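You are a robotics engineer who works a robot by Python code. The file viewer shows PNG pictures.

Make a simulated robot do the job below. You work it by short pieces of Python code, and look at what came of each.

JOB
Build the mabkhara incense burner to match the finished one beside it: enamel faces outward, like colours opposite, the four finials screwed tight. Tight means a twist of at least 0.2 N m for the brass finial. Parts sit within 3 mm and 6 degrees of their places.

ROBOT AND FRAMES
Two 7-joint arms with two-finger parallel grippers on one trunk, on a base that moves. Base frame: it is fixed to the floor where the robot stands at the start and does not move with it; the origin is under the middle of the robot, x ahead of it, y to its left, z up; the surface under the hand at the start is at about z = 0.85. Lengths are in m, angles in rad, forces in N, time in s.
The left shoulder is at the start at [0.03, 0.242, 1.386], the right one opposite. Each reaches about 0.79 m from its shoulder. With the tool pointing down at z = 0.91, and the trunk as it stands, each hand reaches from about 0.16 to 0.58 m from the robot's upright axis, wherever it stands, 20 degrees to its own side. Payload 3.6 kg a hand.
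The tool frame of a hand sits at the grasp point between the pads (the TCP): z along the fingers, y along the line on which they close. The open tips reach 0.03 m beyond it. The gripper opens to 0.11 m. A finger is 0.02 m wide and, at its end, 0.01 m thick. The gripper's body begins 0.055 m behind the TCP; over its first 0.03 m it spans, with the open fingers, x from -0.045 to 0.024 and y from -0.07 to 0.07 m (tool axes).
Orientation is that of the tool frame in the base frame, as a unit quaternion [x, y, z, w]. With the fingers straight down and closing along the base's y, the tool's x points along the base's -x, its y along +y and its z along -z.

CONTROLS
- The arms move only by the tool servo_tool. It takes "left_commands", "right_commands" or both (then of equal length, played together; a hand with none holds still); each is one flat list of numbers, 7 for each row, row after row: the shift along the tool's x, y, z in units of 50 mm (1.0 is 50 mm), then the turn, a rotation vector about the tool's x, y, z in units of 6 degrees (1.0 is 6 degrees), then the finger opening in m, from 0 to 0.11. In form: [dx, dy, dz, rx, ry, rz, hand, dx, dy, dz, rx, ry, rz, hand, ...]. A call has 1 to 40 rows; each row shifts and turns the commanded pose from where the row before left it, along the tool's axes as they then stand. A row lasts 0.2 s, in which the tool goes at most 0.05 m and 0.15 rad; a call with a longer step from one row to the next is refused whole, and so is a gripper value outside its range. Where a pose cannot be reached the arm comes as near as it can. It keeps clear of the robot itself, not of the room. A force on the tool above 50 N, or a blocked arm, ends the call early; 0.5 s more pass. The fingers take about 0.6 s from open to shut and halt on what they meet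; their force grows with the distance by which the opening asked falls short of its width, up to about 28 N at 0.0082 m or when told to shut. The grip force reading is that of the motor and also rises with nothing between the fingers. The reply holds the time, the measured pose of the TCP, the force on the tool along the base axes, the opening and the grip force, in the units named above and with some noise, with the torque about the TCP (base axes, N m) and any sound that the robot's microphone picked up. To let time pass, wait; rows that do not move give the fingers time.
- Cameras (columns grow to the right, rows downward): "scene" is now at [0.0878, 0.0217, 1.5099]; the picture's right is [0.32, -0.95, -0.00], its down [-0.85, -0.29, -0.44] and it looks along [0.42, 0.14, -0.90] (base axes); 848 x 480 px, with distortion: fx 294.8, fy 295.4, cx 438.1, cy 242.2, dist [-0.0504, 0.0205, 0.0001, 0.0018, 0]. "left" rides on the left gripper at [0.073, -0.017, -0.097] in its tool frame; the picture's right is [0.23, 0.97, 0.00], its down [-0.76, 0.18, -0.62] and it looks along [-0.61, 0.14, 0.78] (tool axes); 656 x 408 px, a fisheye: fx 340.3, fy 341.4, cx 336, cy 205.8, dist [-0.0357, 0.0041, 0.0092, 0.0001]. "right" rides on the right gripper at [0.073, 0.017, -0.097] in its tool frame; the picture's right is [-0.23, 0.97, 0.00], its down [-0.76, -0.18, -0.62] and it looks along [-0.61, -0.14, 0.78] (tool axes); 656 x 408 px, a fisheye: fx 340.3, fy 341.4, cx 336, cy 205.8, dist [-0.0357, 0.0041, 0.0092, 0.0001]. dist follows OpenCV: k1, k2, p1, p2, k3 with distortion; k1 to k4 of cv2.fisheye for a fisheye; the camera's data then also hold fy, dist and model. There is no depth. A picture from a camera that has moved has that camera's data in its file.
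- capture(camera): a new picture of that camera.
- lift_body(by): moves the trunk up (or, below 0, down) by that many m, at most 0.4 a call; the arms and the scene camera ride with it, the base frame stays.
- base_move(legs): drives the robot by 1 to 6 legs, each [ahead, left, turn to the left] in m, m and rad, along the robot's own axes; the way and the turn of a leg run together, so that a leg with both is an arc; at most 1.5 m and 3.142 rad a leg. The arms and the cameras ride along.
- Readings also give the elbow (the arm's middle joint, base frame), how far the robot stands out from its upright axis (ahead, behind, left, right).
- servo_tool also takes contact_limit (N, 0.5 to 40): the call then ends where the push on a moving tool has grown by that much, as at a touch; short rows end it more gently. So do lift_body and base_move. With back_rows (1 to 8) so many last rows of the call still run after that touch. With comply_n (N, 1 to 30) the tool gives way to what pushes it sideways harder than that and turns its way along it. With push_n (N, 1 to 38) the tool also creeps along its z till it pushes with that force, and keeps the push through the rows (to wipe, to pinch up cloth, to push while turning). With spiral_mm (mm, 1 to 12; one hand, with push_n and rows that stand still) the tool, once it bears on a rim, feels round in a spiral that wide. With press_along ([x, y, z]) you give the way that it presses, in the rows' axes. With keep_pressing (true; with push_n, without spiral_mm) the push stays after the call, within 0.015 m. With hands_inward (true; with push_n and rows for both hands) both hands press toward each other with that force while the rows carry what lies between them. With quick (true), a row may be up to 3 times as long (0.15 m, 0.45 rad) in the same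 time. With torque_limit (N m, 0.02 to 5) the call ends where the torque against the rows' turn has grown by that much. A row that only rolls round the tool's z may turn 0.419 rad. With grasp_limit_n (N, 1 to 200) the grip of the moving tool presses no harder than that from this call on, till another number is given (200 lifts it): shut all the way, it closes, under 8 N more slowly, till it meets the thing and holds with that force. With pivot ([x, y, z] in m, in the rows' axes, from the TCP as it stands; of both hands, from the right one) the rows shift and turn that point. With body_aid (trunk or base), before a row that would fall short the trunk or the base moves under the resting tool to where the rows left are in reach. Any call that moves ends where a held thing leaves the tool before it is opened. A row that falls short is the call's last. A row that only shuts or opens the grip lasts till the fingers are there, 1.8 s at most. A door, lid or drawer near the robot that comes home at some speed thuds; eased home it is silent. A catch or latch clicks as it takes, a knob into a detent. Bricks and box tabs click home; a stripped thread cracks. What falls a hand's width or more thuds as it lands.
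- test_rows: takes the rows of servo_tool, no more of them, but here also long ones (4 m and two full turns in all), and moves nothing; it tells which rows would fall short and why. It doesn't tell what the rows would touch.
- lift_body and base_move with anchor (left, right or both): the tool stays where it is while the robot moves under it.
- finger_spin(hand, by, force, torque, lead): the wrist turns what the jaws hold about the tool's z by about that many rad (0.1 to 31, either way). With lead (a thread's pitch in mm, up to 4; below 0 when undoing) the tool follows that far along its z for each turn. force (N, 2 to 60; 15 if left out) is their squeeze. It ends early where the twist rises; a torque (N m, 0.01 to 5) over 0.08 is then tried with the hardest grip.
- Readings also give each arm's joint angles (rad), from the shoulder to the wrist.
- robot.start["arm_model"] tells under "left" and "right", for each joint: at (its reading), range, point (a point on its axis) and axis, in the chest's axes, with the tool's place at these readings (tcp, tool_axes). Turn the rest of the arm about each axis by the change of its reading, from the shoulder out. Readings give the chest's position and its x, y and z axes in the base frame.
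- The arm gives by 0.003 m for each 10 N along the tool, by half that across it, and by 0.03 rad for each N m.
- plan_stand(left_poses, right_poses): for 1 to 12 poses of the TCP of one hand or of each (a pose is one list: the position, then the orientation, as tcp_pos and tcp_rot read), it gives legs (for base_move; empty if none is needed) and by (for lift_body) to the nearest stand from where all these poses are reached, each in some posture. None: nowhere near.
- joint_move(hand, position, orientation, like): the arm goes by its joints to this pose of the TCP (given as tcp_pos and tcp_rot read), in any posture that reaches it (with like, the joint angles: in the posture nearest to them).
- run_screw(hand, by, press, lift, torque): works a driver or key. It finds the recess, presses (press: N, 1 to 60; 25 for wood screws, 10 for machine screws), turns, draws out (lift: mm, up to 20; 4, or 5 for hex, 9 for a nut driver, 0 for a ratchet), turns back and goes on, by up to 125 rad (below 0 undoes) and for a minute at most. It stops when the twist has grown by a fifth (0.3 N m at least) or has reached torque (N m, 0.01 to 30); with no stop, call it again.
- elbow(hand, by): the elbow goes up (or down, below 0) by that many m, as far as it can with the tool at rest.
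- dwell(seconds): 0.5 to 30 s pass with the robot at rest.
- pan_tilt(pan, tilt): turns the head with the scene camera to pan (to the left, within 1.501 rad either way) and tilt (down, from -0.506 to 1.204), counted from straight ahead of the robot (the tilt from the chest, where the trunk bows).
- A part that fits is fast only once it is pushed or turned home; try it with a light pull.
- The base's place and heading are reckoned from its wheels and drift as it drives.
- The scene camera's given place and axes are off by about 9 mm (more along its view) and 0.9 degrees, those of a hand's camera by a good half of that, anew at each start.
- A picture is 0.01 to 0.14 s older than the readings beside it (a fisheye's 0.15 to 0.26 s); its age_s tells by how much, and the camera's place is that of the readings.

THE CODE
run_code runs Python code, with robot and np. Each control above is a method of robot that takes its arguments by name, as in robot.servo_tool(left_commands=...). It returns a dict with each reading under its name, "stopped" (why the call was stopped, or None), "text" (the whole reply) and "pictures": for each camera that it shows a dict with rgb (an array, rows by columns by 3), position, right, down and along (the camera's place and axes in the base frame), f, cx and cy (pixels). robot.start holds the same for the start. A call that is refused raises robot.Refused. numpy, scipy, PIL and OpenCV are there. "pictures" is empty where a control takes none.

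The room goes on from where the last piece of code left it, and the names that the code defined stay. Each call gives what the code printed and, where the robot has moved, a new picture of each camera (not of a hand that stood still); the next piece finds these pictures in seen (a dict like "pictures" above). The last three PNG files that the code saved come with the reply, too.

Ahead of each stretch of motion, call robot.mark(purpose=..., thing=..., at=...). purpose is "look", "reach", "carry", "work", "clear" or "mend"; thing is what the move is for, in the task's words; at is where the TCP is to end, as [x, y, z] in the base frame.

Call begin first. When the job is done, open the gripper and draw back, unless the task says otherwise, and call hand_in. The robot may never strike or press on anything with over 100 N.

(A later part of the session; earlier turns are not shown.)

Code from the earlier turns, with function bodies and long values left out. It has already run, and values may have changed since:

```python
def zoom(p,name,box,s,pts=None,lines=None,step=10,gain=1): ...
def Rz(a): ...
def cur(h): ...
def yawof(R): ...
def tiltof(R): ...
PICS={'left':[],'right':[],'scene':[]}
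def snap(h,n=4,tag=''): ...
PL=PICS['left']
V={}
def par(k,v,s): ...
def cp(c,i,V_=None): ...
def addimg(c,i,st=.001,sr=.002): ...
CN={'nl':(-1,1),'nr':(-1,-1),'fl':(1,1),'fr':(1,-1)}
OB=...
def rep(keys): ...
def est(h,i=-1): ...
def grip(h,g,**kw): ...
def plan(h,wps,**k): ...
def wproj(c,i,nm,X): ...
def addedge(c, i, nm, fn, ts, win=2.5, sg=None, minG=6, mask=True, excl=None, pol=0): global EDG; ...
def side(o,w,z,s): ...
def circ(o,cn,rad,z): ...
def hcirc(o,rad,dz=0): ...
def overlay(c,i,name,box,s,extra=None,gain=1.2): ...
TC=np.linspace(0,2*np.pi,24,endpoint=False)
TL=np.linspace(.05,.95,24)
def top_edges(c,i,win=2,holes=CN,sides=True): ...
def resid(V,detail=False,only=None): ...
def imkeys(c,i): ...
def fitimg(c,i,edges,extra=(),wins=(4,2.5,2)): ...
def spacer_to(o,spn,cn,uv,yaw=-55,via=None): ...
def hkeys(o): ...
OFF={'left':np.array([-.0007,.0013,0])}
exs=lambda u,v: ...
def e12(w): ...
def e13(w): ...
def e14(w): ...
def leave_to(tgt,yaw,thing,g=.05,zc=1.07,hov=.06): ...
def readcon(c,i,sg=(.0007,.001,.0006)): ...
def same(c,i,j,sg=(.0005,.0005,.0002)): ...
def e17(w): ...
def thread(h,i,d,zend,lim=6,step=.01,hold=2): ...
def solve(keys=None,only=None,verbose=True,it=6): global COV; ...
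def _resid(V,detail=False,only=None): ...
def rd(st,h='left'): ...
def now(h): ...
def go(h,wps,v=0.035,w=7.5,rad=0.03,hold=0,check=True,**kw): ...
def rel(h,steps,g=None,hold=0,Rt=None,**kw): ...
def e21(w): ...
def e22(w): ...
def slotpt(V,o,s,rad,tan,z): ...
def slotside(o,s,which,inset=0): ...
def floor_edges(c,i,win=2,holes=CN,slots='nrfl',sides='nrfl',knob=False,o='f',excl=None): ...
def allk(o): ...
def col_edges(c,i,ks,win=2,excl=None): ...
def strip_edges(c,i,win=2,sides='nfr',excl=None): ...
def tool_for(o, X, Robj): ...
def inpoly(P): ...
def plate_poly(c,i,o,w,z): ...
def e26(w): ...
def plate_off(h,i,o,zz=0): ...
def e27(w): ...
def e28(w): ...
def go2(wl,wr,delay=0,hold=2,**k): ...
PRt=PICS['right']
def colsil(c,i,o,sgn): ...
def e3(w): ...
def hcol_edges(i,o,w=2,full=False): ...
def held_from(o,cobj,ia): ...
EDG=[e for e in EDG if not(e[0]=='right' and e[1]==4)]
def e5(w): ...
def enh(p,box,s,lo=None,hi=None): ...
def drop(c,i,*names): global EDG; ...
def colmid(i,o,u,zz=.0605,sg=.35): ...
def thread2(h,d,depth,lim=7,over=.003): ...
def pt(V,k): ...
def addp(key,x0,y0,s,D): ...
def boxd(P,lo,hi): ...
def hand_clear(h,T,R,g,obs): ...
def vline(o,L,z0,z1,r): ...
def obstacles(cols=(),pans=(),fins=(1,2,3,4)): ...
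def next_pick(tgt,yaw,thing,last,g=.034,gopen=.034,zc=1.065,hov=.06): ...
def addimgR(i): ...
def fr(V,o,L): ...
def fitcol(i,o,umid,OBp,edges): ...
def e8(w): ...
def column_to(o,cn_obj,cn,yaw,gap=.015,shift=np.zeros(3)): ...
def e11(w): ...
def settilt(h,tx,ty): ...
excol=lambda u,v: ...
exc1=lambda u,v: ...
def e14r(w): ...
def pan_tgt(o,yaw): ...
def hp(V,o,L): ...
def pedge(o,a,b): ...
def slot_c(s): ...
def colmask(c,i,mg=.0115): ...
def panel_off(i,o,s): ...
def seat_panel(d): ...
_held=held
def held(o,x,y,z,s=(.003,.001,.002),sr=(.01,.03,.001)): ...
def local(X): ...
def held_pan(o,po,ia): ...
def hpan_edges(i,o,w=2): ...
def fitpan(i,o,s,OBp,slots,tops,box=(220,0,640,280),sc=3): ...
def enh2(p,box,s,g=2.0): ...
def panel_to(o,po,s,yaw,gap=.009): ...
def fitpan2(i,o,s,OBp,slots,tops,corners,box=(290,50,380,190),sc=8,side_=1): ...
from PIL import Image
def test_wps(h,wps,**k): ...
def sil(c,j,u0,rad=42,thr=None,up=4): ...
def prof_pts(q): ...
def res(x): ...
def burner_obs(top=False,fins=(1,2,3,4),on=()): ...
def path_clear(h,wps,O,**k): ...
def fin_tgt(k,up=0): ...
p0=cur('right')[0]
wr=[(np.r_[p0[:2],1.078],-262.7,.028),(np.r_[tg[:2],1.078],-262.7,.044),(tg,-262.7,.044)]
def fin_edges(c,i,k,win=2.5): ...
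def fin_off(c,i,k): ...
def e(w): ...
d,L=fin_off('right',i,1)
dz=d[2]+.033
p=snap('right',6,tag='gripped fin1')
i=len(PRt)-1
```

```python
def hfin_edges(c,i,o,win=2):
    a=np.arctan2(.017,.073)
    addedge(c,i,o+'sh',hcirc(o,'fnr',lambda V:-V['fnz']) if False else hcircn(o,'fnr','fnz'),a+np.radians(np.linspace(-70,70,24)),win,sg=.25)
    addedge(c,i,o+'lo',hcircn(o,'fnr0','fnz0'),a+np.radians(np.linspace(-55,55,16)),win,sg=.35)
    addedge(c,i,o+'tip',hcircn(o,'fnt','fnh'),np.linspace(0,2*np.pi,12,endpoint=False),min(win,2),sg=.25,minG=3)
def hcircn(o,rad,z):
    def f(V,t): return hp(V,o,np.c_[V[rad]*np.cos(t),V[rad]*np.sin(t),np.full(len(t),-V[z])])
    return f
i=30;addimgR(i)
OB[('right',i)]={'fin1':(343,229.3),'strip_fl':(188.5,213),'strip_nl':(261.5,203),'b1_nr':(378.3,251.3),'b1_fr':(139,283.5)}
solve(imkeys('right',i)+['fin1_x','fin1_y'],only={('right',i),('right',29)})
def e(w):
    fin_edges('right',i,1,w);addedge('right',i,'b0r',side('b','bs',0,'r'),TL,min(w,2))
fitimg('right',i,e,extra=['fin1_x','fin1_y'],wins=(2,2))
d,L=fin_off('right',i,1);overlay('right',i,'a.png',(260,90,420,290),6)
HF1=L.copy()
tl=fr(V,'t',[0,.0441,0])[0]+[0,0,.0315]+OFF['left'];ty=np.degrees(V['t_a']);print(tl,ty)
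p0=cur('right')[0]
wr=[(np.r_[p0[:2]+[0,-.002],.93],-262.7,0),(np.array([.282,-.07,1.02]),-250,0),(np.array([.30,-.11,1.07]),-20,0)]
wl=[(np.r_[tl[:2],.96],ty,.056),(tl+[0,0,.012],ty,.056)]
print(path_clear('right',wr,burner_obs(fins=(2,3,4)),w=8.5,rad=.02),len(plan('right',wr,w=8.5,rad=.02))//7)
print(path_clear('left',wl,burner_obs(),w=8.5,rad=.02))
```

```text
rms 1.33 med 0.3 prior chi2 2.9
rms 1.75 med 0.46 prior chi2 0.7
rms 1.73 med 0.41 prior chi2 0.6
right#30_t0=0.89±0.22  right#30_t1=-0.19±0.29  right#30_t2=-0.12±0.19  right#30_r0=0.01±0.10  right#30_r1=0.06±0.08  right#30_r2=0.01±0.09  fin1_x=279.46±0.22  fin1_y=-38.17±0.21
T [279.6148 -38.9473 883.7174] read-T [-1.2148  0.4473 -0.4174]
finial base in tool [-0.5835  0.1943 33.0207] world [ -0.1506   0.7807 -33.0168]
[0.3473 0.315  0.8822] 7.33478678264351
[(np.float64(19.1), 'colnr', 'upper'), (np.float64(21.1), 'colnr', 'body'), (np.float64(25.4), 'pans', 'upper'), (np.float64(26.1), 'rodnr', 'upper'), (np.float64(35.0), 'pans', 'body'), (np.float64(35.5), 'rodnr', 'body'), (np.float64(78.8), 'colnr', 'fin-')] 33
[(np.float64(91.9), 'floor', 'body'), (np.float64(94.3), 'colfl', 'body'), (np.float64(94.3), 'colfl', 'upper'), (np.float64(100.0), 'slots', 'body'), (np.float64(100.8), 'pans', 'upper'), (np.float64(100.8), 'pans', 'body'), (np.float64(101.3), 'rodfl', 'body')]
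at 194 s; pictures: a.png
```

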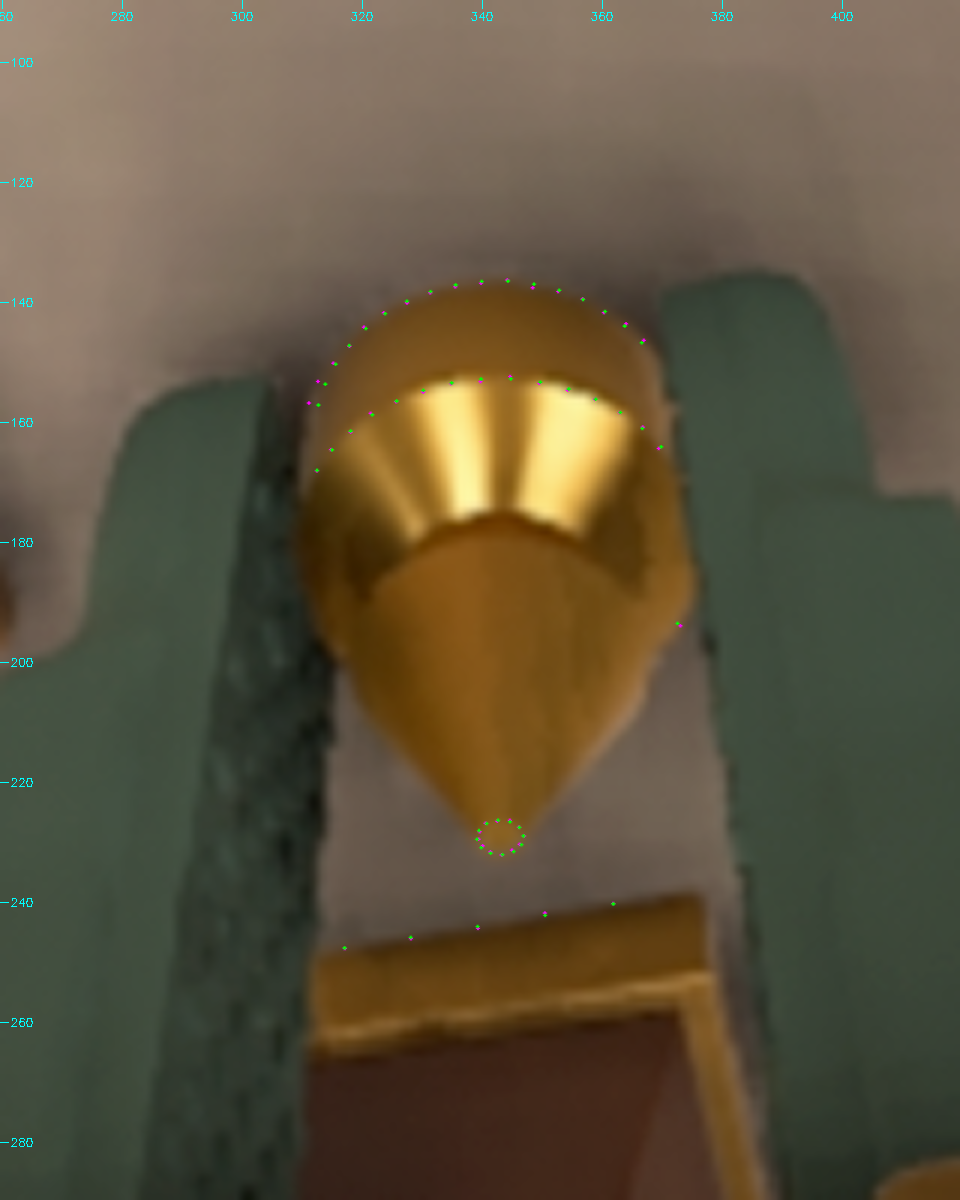

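```python
robot.mark(purpose='reach',thing='top plate',at=list(map(float,tl)))
r=go2(wl,wr,w=8.5,rad=.02,hold=2)
p=snap('left',6,tag='hover top');i=len(PL)-1
zoom(p,'b.png',(0,0,656,408),2,step=50,gain=1.2)
pr=snap('right',4,tag='wait fin1')
```

```text
t 201.5 stop None | pos [0.3484, 0.313, 0.8945] F [-0.4, 0.0, 0.4] T [0.01, -0.02, -0.01] w 0.0559 gf 0.0 j7 1.243
    ['left_mean force: [0.12, 0.09, 0.13]', 'right_mean force: [0.21, -0.24, -0.63]', "left joints allow a turn about the tool's z of: [4.189, -2.443]", "right joints allow a turn about the tool's z of: [5.061, -1.92]"]
t 201.5 stop None | pos [0.3009, -0.1104, 1.0689] F [1.1, -0.2, -1.3] T [0.0, 0.02, 0.01] w 0.0245 gf 28.3 j7 -1.279
    ['left_mean force: [0.12, 0.09, 0.13]', 'right_mean force: [0.21, -0.24, -0.63]', "left joints allow a turn about the tool's z of: [4.189, -2.443]", "right joints allow a turn about the tool's z of: [5.061, -1.92]"]
left 30 hover top camTCP [0.3492 0.3117 0.896 ] read-cam mm [-0.7631  1.3362 -1.4825] yaw 7.33 tilt [-0.0475 -0.1298]
right 31 wait fin1 camTCP [ 0.2997 -0.1108  1.07  ] read-cam mm [ 1.244   0.38   -1.1237] yaw -19.86 tilt [0.0499 0.1844]
at 202 s; pictures: scene, right, left, b.png
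```

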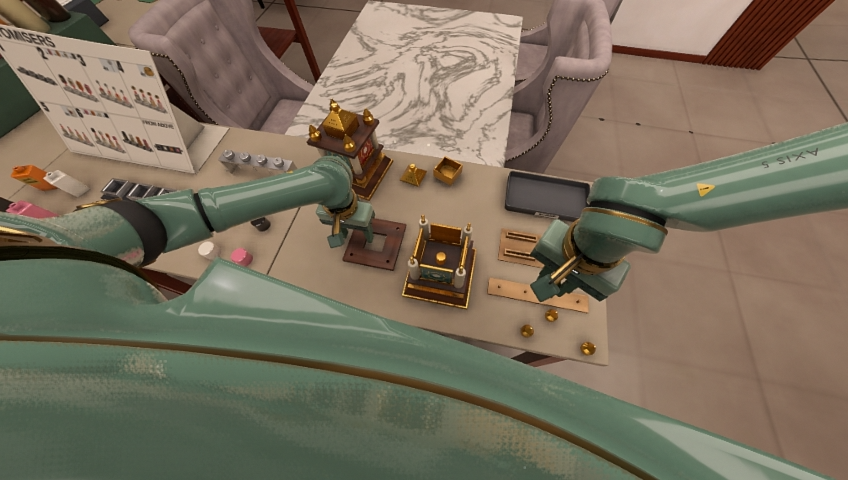

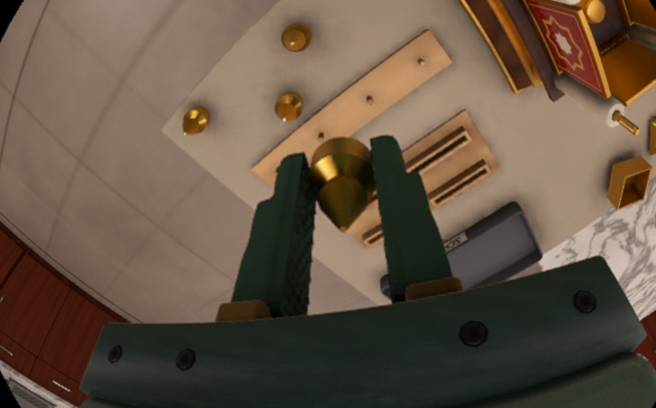

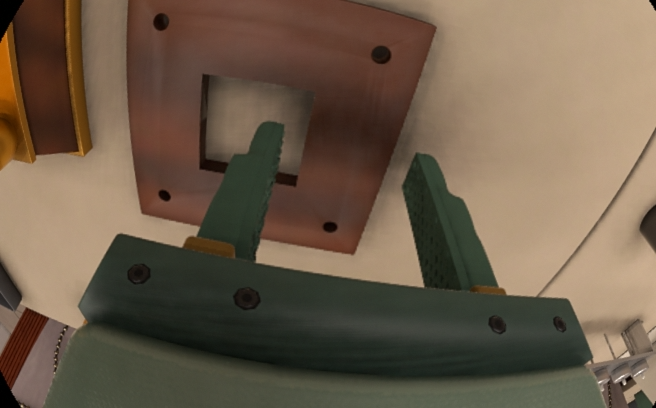

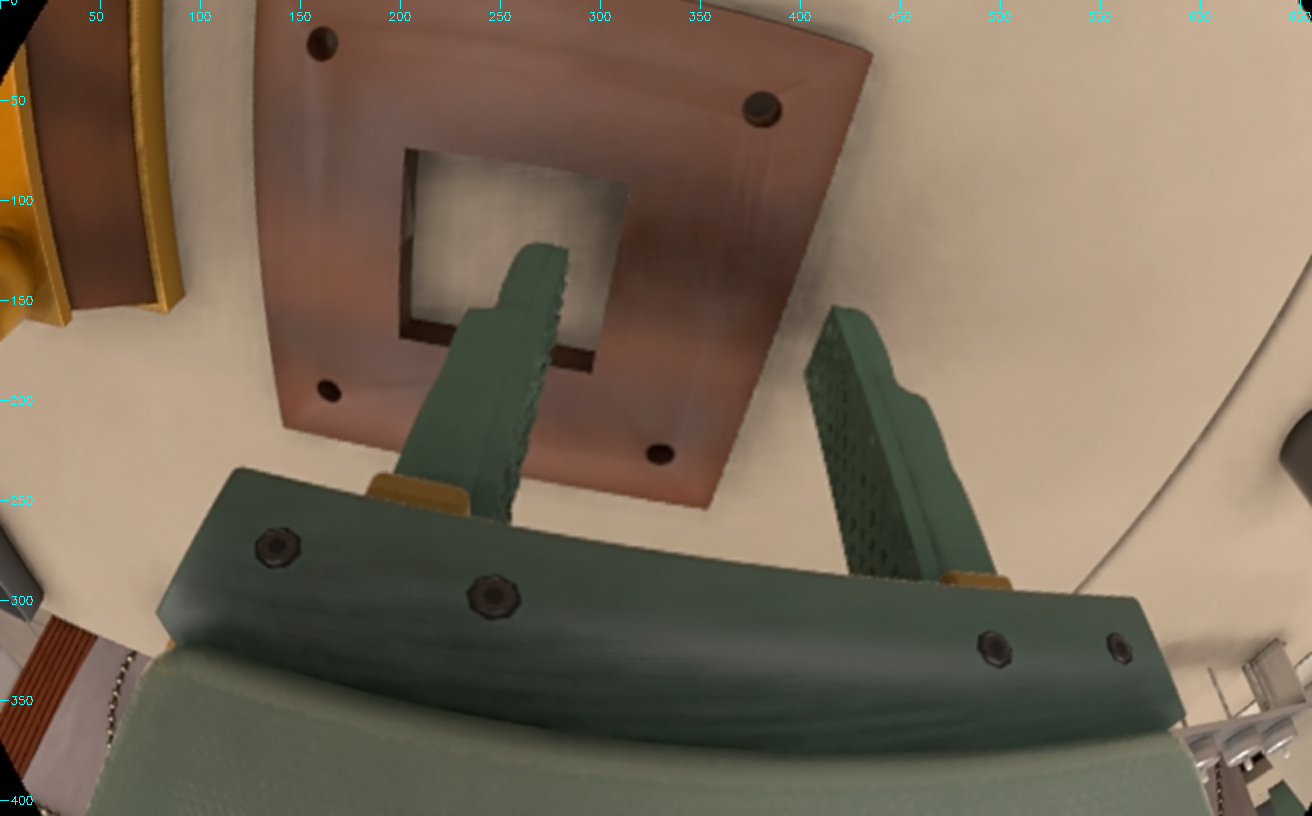

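```python
i=30;addimg('left',i,.0016,.002);readcon('left',i)
OB[('left',i)]={'th_nl':(381,54.7),'th_nr':(161,21.8),'th_fr':(164.3,195.2),'th_fl':(330,227),'t_nl':(436.5,27.5),'t_fl':(354,254.3),'t_fr':(141.7,213.3)}
solve(imkeys('left',i),only={('left',i)})
def tsq_edges(c,i,o='t',win=2,excl=None,P=''):
    for s in 'nrfl': addedge(c,i,P+o+'q'+s,side(o,'tq','tt',s),TL,win,excl=excl)
def e(w):
    top_edges('left',i,w);tsq_edges('left',i,win=w)
fitimg('left',i,e,extra=['tq','tt','thr','ts'],wins=(2.5,2));overlay('left',i,'a.png',(110,0,450,270),4)
T,Rt=est('left',i);d=fr(V,'t',[0,(V['tq']+V['ts'])/2,0])[0]-T;print(d*1000,Rt.T@d*1000,'yaw',np.degrees(V['t_a'])-yawof(Rt),tiltof(Rt))
```

```text
rms 0.51 med 0.38 prior chi2 2.4
rms 0.45 med 0.29 prior chi2 4.4
left#30_t0=-0.43±0.07  left#30_t1=1.65±0.06  left#30_t2=-1.58±0.57  left#30_r0=-0.14±0.07  left#30_r1=0.02±0.06  left#30_r2=0.09±0.03  tq=24.44±0.04  tt=10.29±0.58  thr=3.83±0.03  ts=63.74±0.06
T [348.7323 313.3132 894.4035] read-T [-0.3323 -0.3132  0.0965]
[ -0.6978   0.3652 -43.7029] [ 0.5674  0.6513 43.7014] yaw -0.09290948162057511 [-0.0669 -0.2718]
at 202 s; pictures: a.png
```

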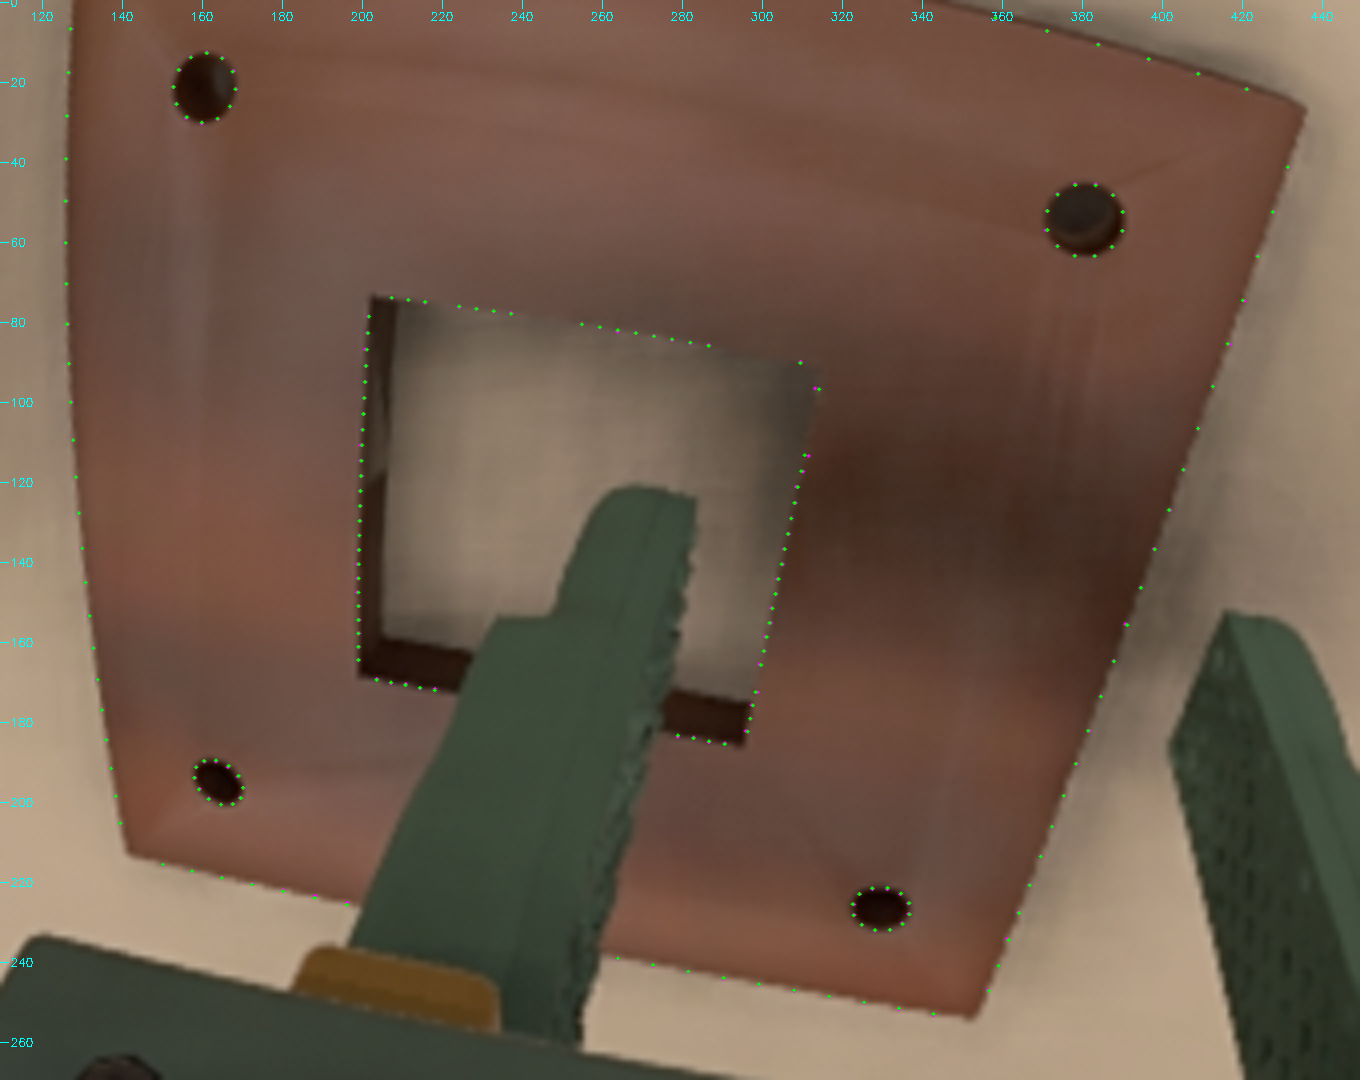

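```python
for w in (3,2):
    for s in 'fr': addedge('left',i,'tqb'+s,side('t','tq',0,s),TL,w)
    solve(imkeys('left',i)+['tt','tq','ts','thr'],only={('left',i)})
rep(['tt','tq','ts','thr']);overlay('left',i,'a.png',(180,60,330,200),6)
T,Rt=est('left',i);d=fr(V,'t',[0,(V['tq']+V['ts'])/2,0])[0]-T;print(d*1000,T)
```

```text
rms 0.45 med 0.33 prior chi2 5.2
rms 0.45 med 0.3 prior chi2 5.2
tt=9.61±0.14  tq=24.45±0.04  ts=63.75±0.06  thr=3.83±0.03
[ -0.688    0.3795 -43.0519] [0.3487 0.3133 0.8938]
at 202 s; pictures: a.png
```

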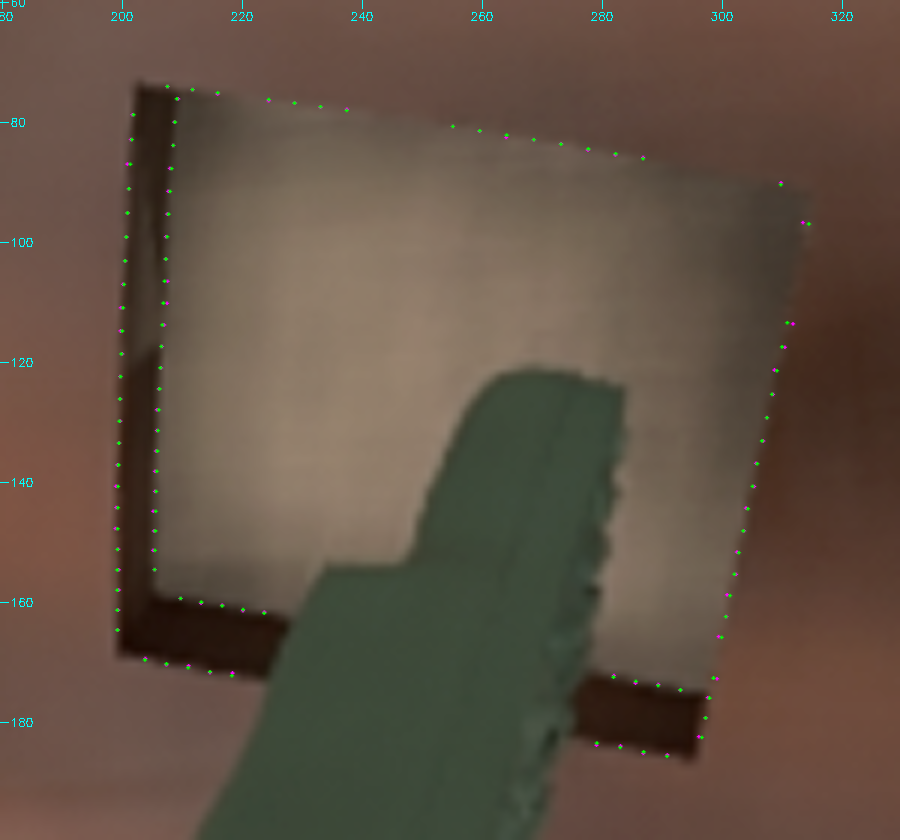

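```python
dz=d[2]+.031
r=rel('left',[[d[0]*.6,d[1]*.6,dz*.6],[d[0]*.4,d[1]*.4,dz*.4]],g=.05,contact_limit=6)
assert not r['stopped']
r=grip('left',0.0)
p=snap('left',6,tag='gripped top');i=len(PL)-1
zoom(p,'b.png',(0,0,656,408),2,step=50,gain=1.2)
```

```text
t 202.6 stop None | pos [0.3487, 0.3165, 0.8823] F [0.0, -0.8, 0.2] T [-0.02, 0.01, -0.05] w 0.0498 gf 0.0 j7 1.213
    ["left joints allow a turn about the tool's z of: [4.189, -2.443]"]
t 203.2 stop None | pos [0.3484, 0.3163, 0.8827] F [-0.5, 0.6, 1.4] T [-0.18, -0.13, -0.01] w 0.0388 gf 27.9 j7 1.213
    ['left_mean force: [-0.41, -0.03, 0.61]', 'right_mean force: [0.33, -0.15, -0.62]', "left joints allow a turn about the tool's z of: [4.189, -2.443]"]
left 31 gripped top camTCP [0.3489 0.3147 0.8825] read-cam mm [-0.5364  1.5575  0.2414] yaw 7.39 tilt [-0.1082 -0.2388]
at 203 s; pictures: scene, left, b.png
```

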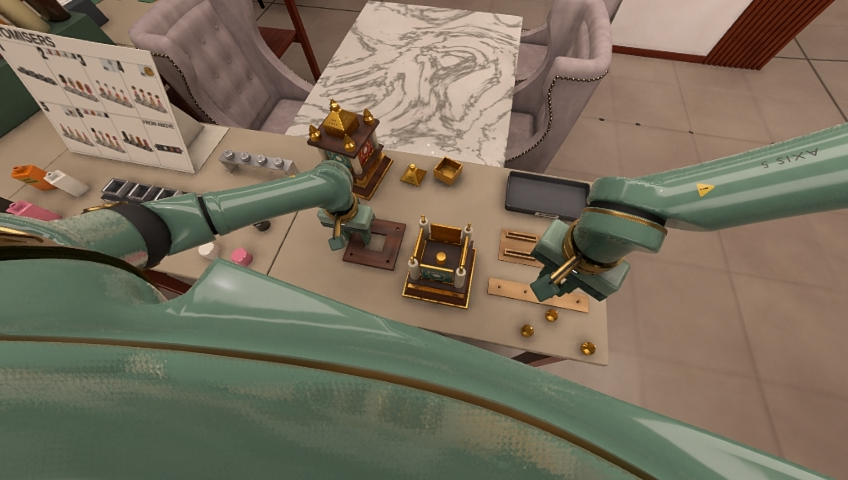

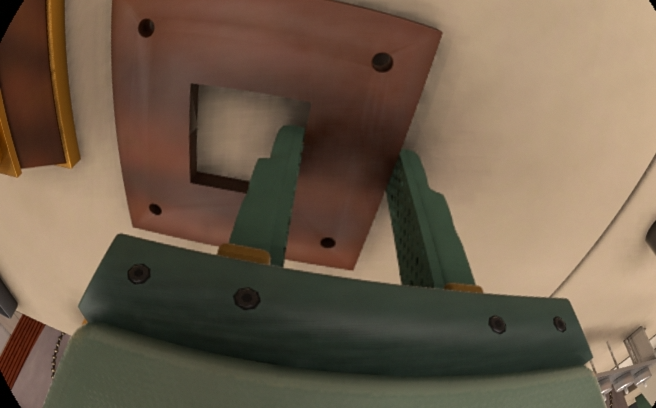

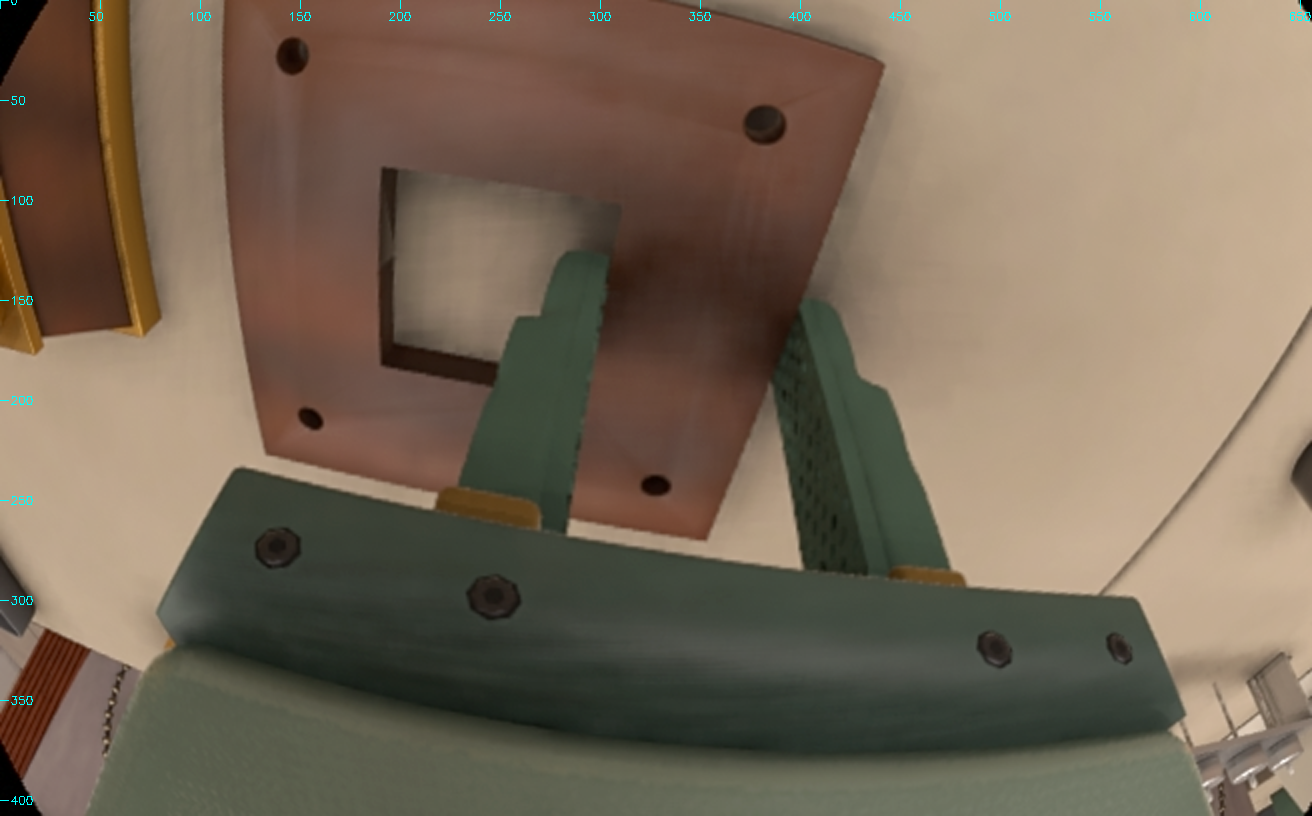

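```python
i=31;addimg('left',i,.0016,.002);readcon('left',i)
T,Rt=est('left',30);X=Rt.T@(fr(V,'t',[0,0,0])[0]-(T+[0,0,-.012]));print(X)
_held('Ht',X[0],X[1],X[2],(.003,.002,.002),(.03,.02,.01))
def htop_edges(c,i,o='Ht',win=2,holes=CN,sides='nrfl',excl=None):
    for s in sides: addedge(c,i,o+s,side(o,'ts','tt',s),TL,win,excl=excl)
    for k in holes: addedge(c,i,o+'h'+k,circ(o,k,'thr','tt'),TC[::2],max(win,1.5),sg=.25)
    for s in 'nrf': addedge(c,i,o+'q'+s,side(o,'tq','tt',s),TL,win,excl=excl)
    for s in 'fr': addedge(c,i,o+'qb'+s,side(o,'tq',0,s),TL,min(win,2),excl=excl)
for w in (6,4,2.5,2):
    htop_edges('left',i,win=w);solve(allk('Ht'),only={('left',i)})
rep(allk('Ht'));overlay('left',i,'a.png',(100,0,450,280),4)
```

```text
[ 0.0007 -0.0435  0.0312]
rms 1.37 med 0.31 prior chi2 0.3
rms 1.09 med 0.29 prior chi2 0.3
rms 0.66 med 0.26 prior chi2 0.3
rms 0.45 med 0.24 prior chi2 0.3
Ht_X=0.24±0.04  Ht_Y=-44.26±0.03  Ht_Z=31.83±0.06  Ht_r0=-0.23±0.08  Ht_r1=-0.08±0.06  Ht_r2=0.07±0.04
at 203 s; pictures: a.png
```

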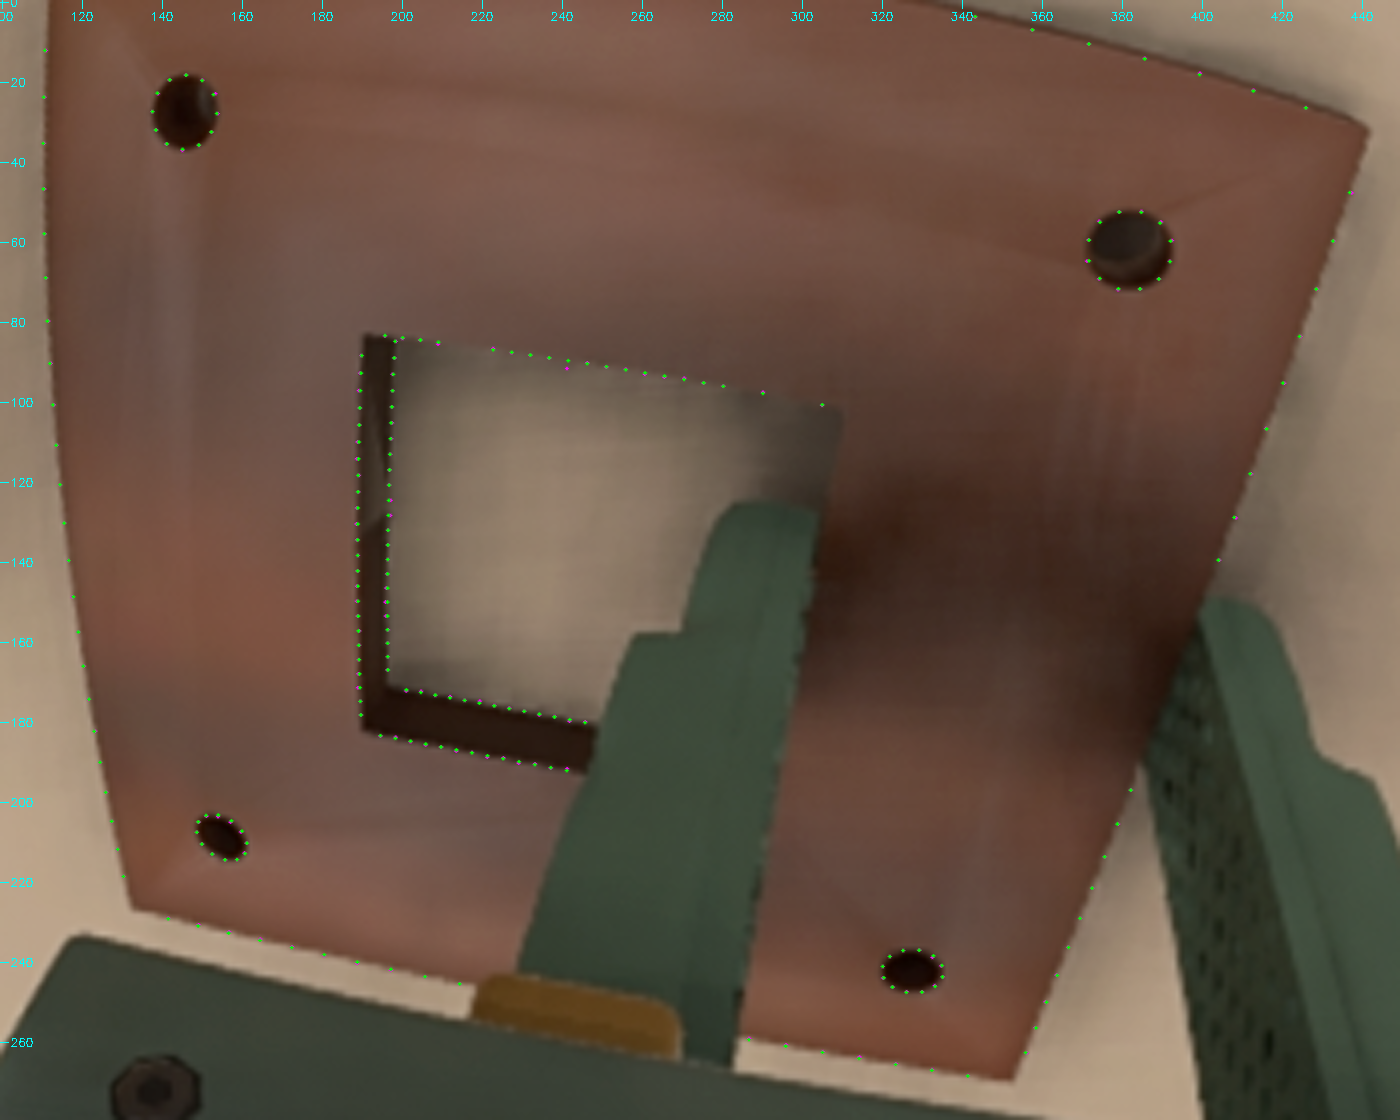

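```python
tq,Rq=tool_for('Ht',fr(V,'b',[0,0,V['rh']+.013])[0],Rz(np.degrees(V['b_a'])));tq=tq+OFF['left'];yq=yawof(Rq);print(tq,yq,tiltof(Rq))
p0=cur('left')[0]
wl=[(np.r_[p0[:2],1.02],7.3,0),(np.r_[p0[:2]+[0,-.01],1.085],7.3,0),(np.r_[tq[:2],1.085],yq,0),(tq,yq,0)]
robot.mark(purpose='carry',thing='top plate',at=[float(tq[0]),float(tq[1]),float(tq[2]-.013-.0225)])
r=go('left',wl,v=.03,rad=.025,hold=3)
p=snap('left',6,tag='top over rods');i=len(PL)-1
zoom(p,'a.png',(0,0,656,408),2,step=50,gain=1.2)
pr=snap('right',6,tag='top over rods');zoom(pr,'b.png',(430,0,656,220),5,step=20,gain=1.3)
ps=snap('scene',8,tag='top over rods') if 'scene' in PICS else None
zoom(ps,'c.png',(370,170,510,320),8,step=20,gain=1.3)
```

```text
[0.3252 0.1362 1.0646] 7.353162566932565 [-0.0471 -0.2336]
t 206.8 stop None | pos [0.3243, 0.1367, 1.0647] F [0.0, 0.0, -1.8] T [0.1, 0.02, 0.01] w 0.0388 gf 27.9 j7 2.248
    ['left_mean force: [0.23, 0.19, -1.42]', 'right_mean force: [0.06, -0.23, -0.67]', "left joints allow a turn about the tool's z of: [5.411, -0.698]"]
left 32 top over rods camTCP [0.3256 0.1356 1.0655] read-cam mm [-1.3437  1.0779 -0.7851] yaw 7.41 tilt [-0.0987 -0.2057]
right 32 top over rods camTCP [ 0.2996 -0.1107  1.07  ] read-cam mm [ 1.1776  0.2726 -1.1407] yaw -19.93 tilt [0.0611 0.1773]
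at 207 s; pictures: scene, left, a.png, b.png, c.png
```

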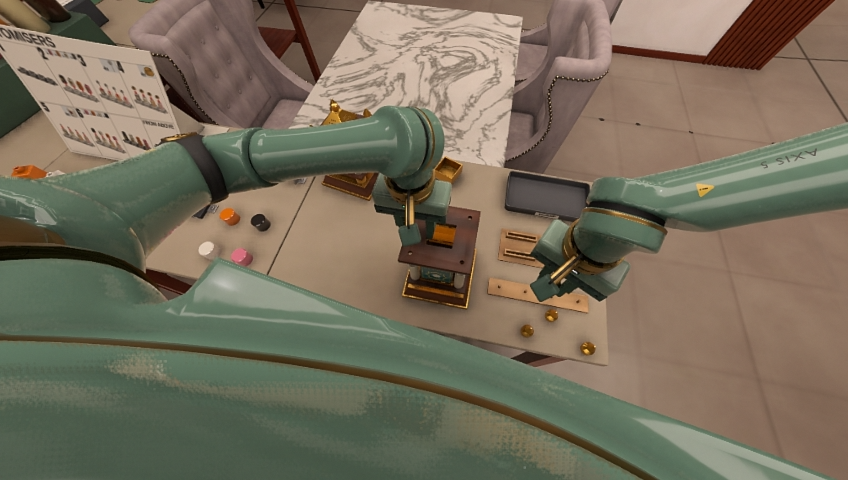

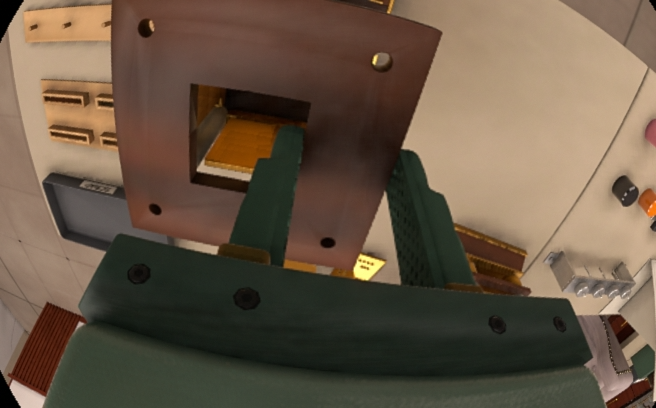

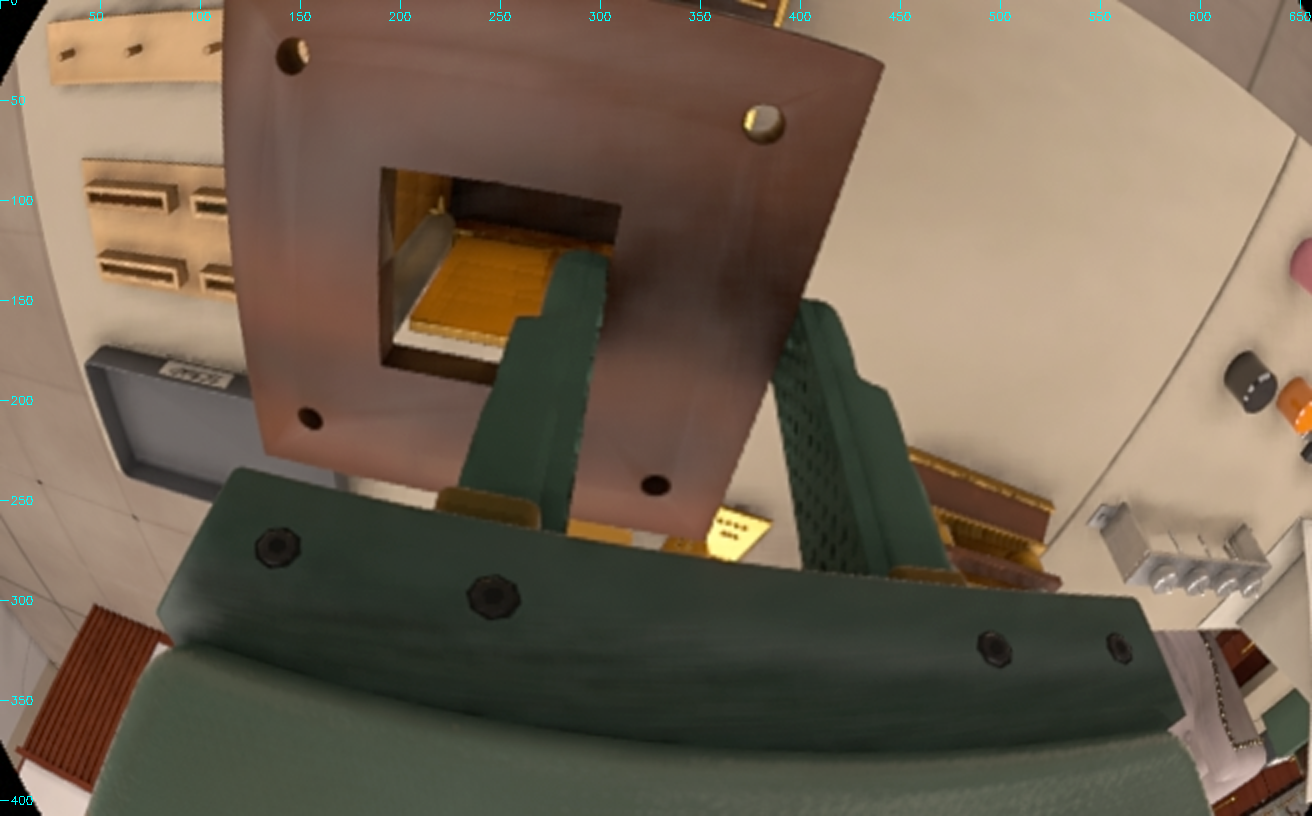

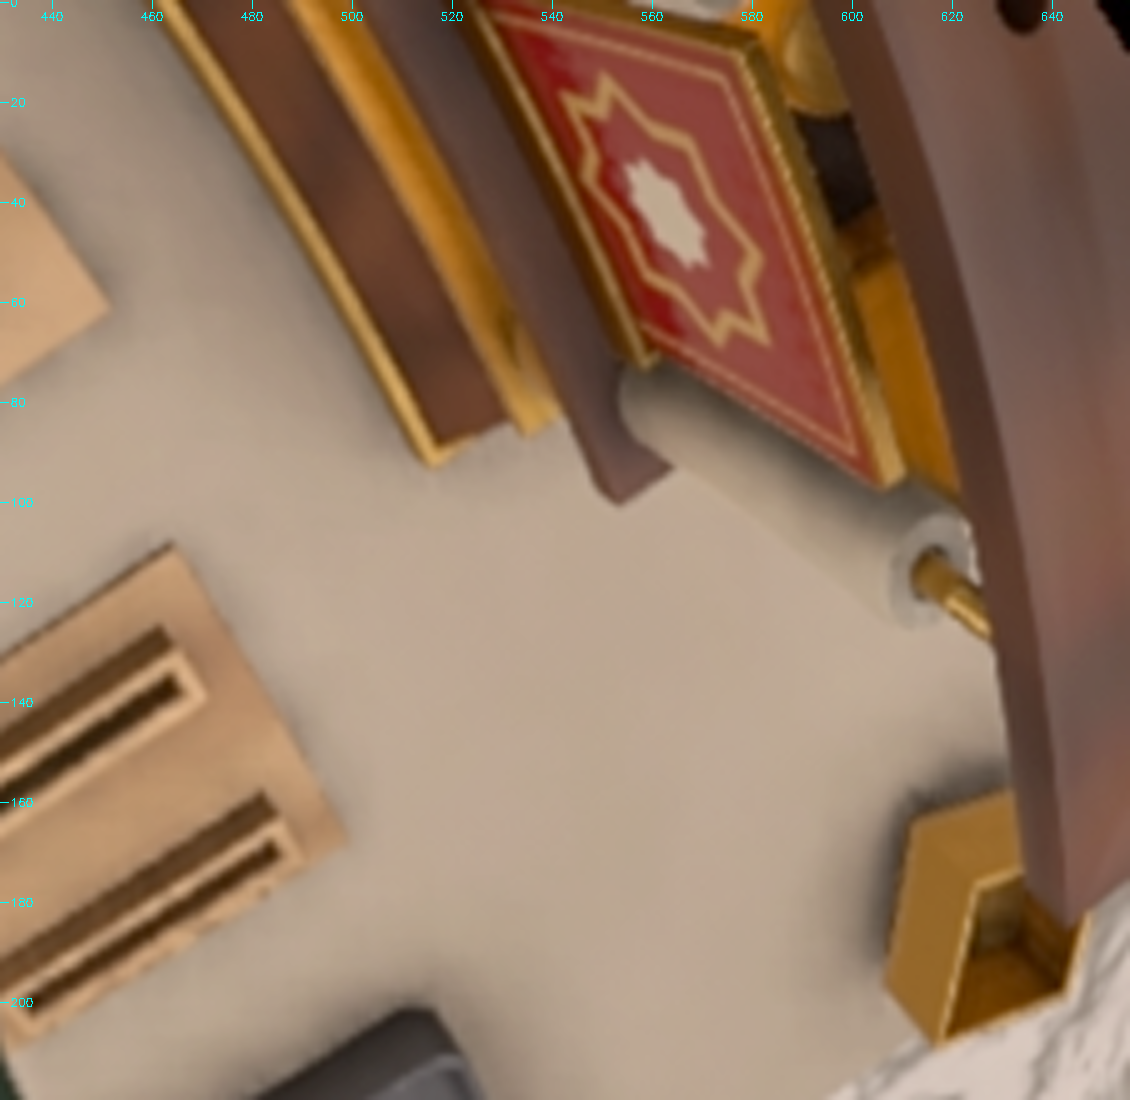

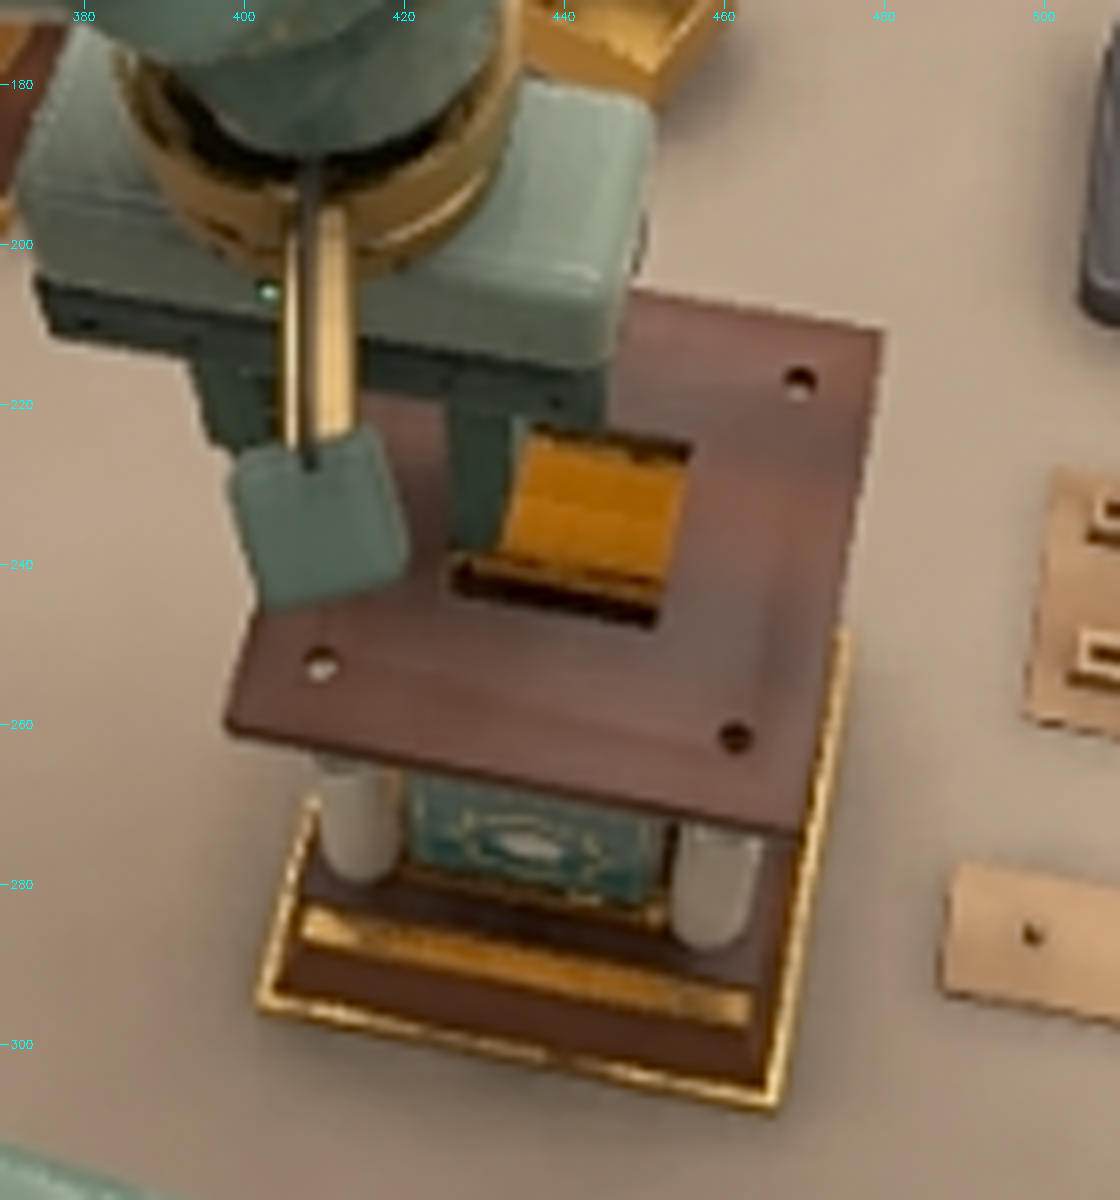

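```python
for j in (26,27): print(j,OB.get(('left',j)),sorted(set(e[2] for e in EDG if e[0]=='left' and e[1]==j)))
i=32;p=PL[i]
ims=[]
for box in ((362,42,402,82),(126,8,166,48),(360,0,400,40),(10,5,50,45),(500,235,540,275),(350,245,390,285),(195,135,235,175),(205,85,245,125)):
    zoom(p,'t.png',box,10,step=10,gain=1.3);ims.append(np.array(Image.open('t.png')))
Image.fromarray(np.vstack([np.hstack(ims[:4]),np.hstack(ims[4:])])).save('a.png')
addimg('left',i,.0016,.002);readcon('left',i)
for k in ('rt_nl','rt_nr','strip_nr','strip_fr','lid_nl','m1_nl','b1_nl'):
    try: print(k,wproj('left',i,'w',np.atleast_2d(pt(V,k))))
    except Exception as e: print(k,e)
```

```text
26 {'c1': (187.7, 159.7), 'c2': (198.3, 112), 'c3': (148, 69.3), 'c4': (94.7, 95.7), 'th_nl': (535, 123.7), 'th_fl': (500, 189.3), 'strip_fr': (48.5, 45.5)} ['Hffhnl', 'Hffhnr', 'Hffl', 'Hffr', 'Hfslli0', 'Hfslli1', 'Hfsllo0', 'Hfsllo1', 'Hfsllp0', 'Hfsllp1', 'Hfslni0', 'Hfslni1', 'Hfslnm0', 'Hfslnm1', 'Hfslno0', 'Hfslno1', 'Hfslnp0', 'Hfslnp1', 'Hfslri0', 'Hfslri1', 'Hfslrm0', 'Hfslrm1', 'Hfslro0', 'Hfslro1', 'Hfslrp0', 'Hfslrp1', 'b1l', 'b2n', 'tf', 'thfl', 'thnl', 'tl', 'topc1', 'topc2', 'topc3', 'topc4']
27 None ['Hffhnl', 'Hffl', 'Hffr', 'Hfslli0', 'Hfslli1', 'Hfsllo0', 'Hfsllo1', 'Hfsllp0', 'Hfsllp1', 'Hfslni0', 'Hfslni1', 'Hfslnm0', 'Hfslnm1', 'Hfslno0', 'Hfslno1', 'Hfslnp0', 'Hfslnp1', 'Hfslri0', 'Hfslri1', 'Hfslrm0', 'Hfslrm1', 'Hfslro0', 'Hfslro1', 'Hfslrp0', 'Hfslrp1', 'b1l', 'b2n', 'tf', 'thfl', 'thnl', 'tl', 'topc1', 'topc2', 'topc3', 'topc4']
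rt_nl [[373.8918  48.8352]]
rt_nr [[169.9162  18.079 ]]
strip_nr [[23.7002 11.2934]]
strip_fr [[26.0322 41.7937]]
lid_nl [[386.5526 260.7815]]
m1_nl 'm1'
b1_nl [[396.7054  -9.0596]]
at 207 s; pictures: t.png, a.png
```

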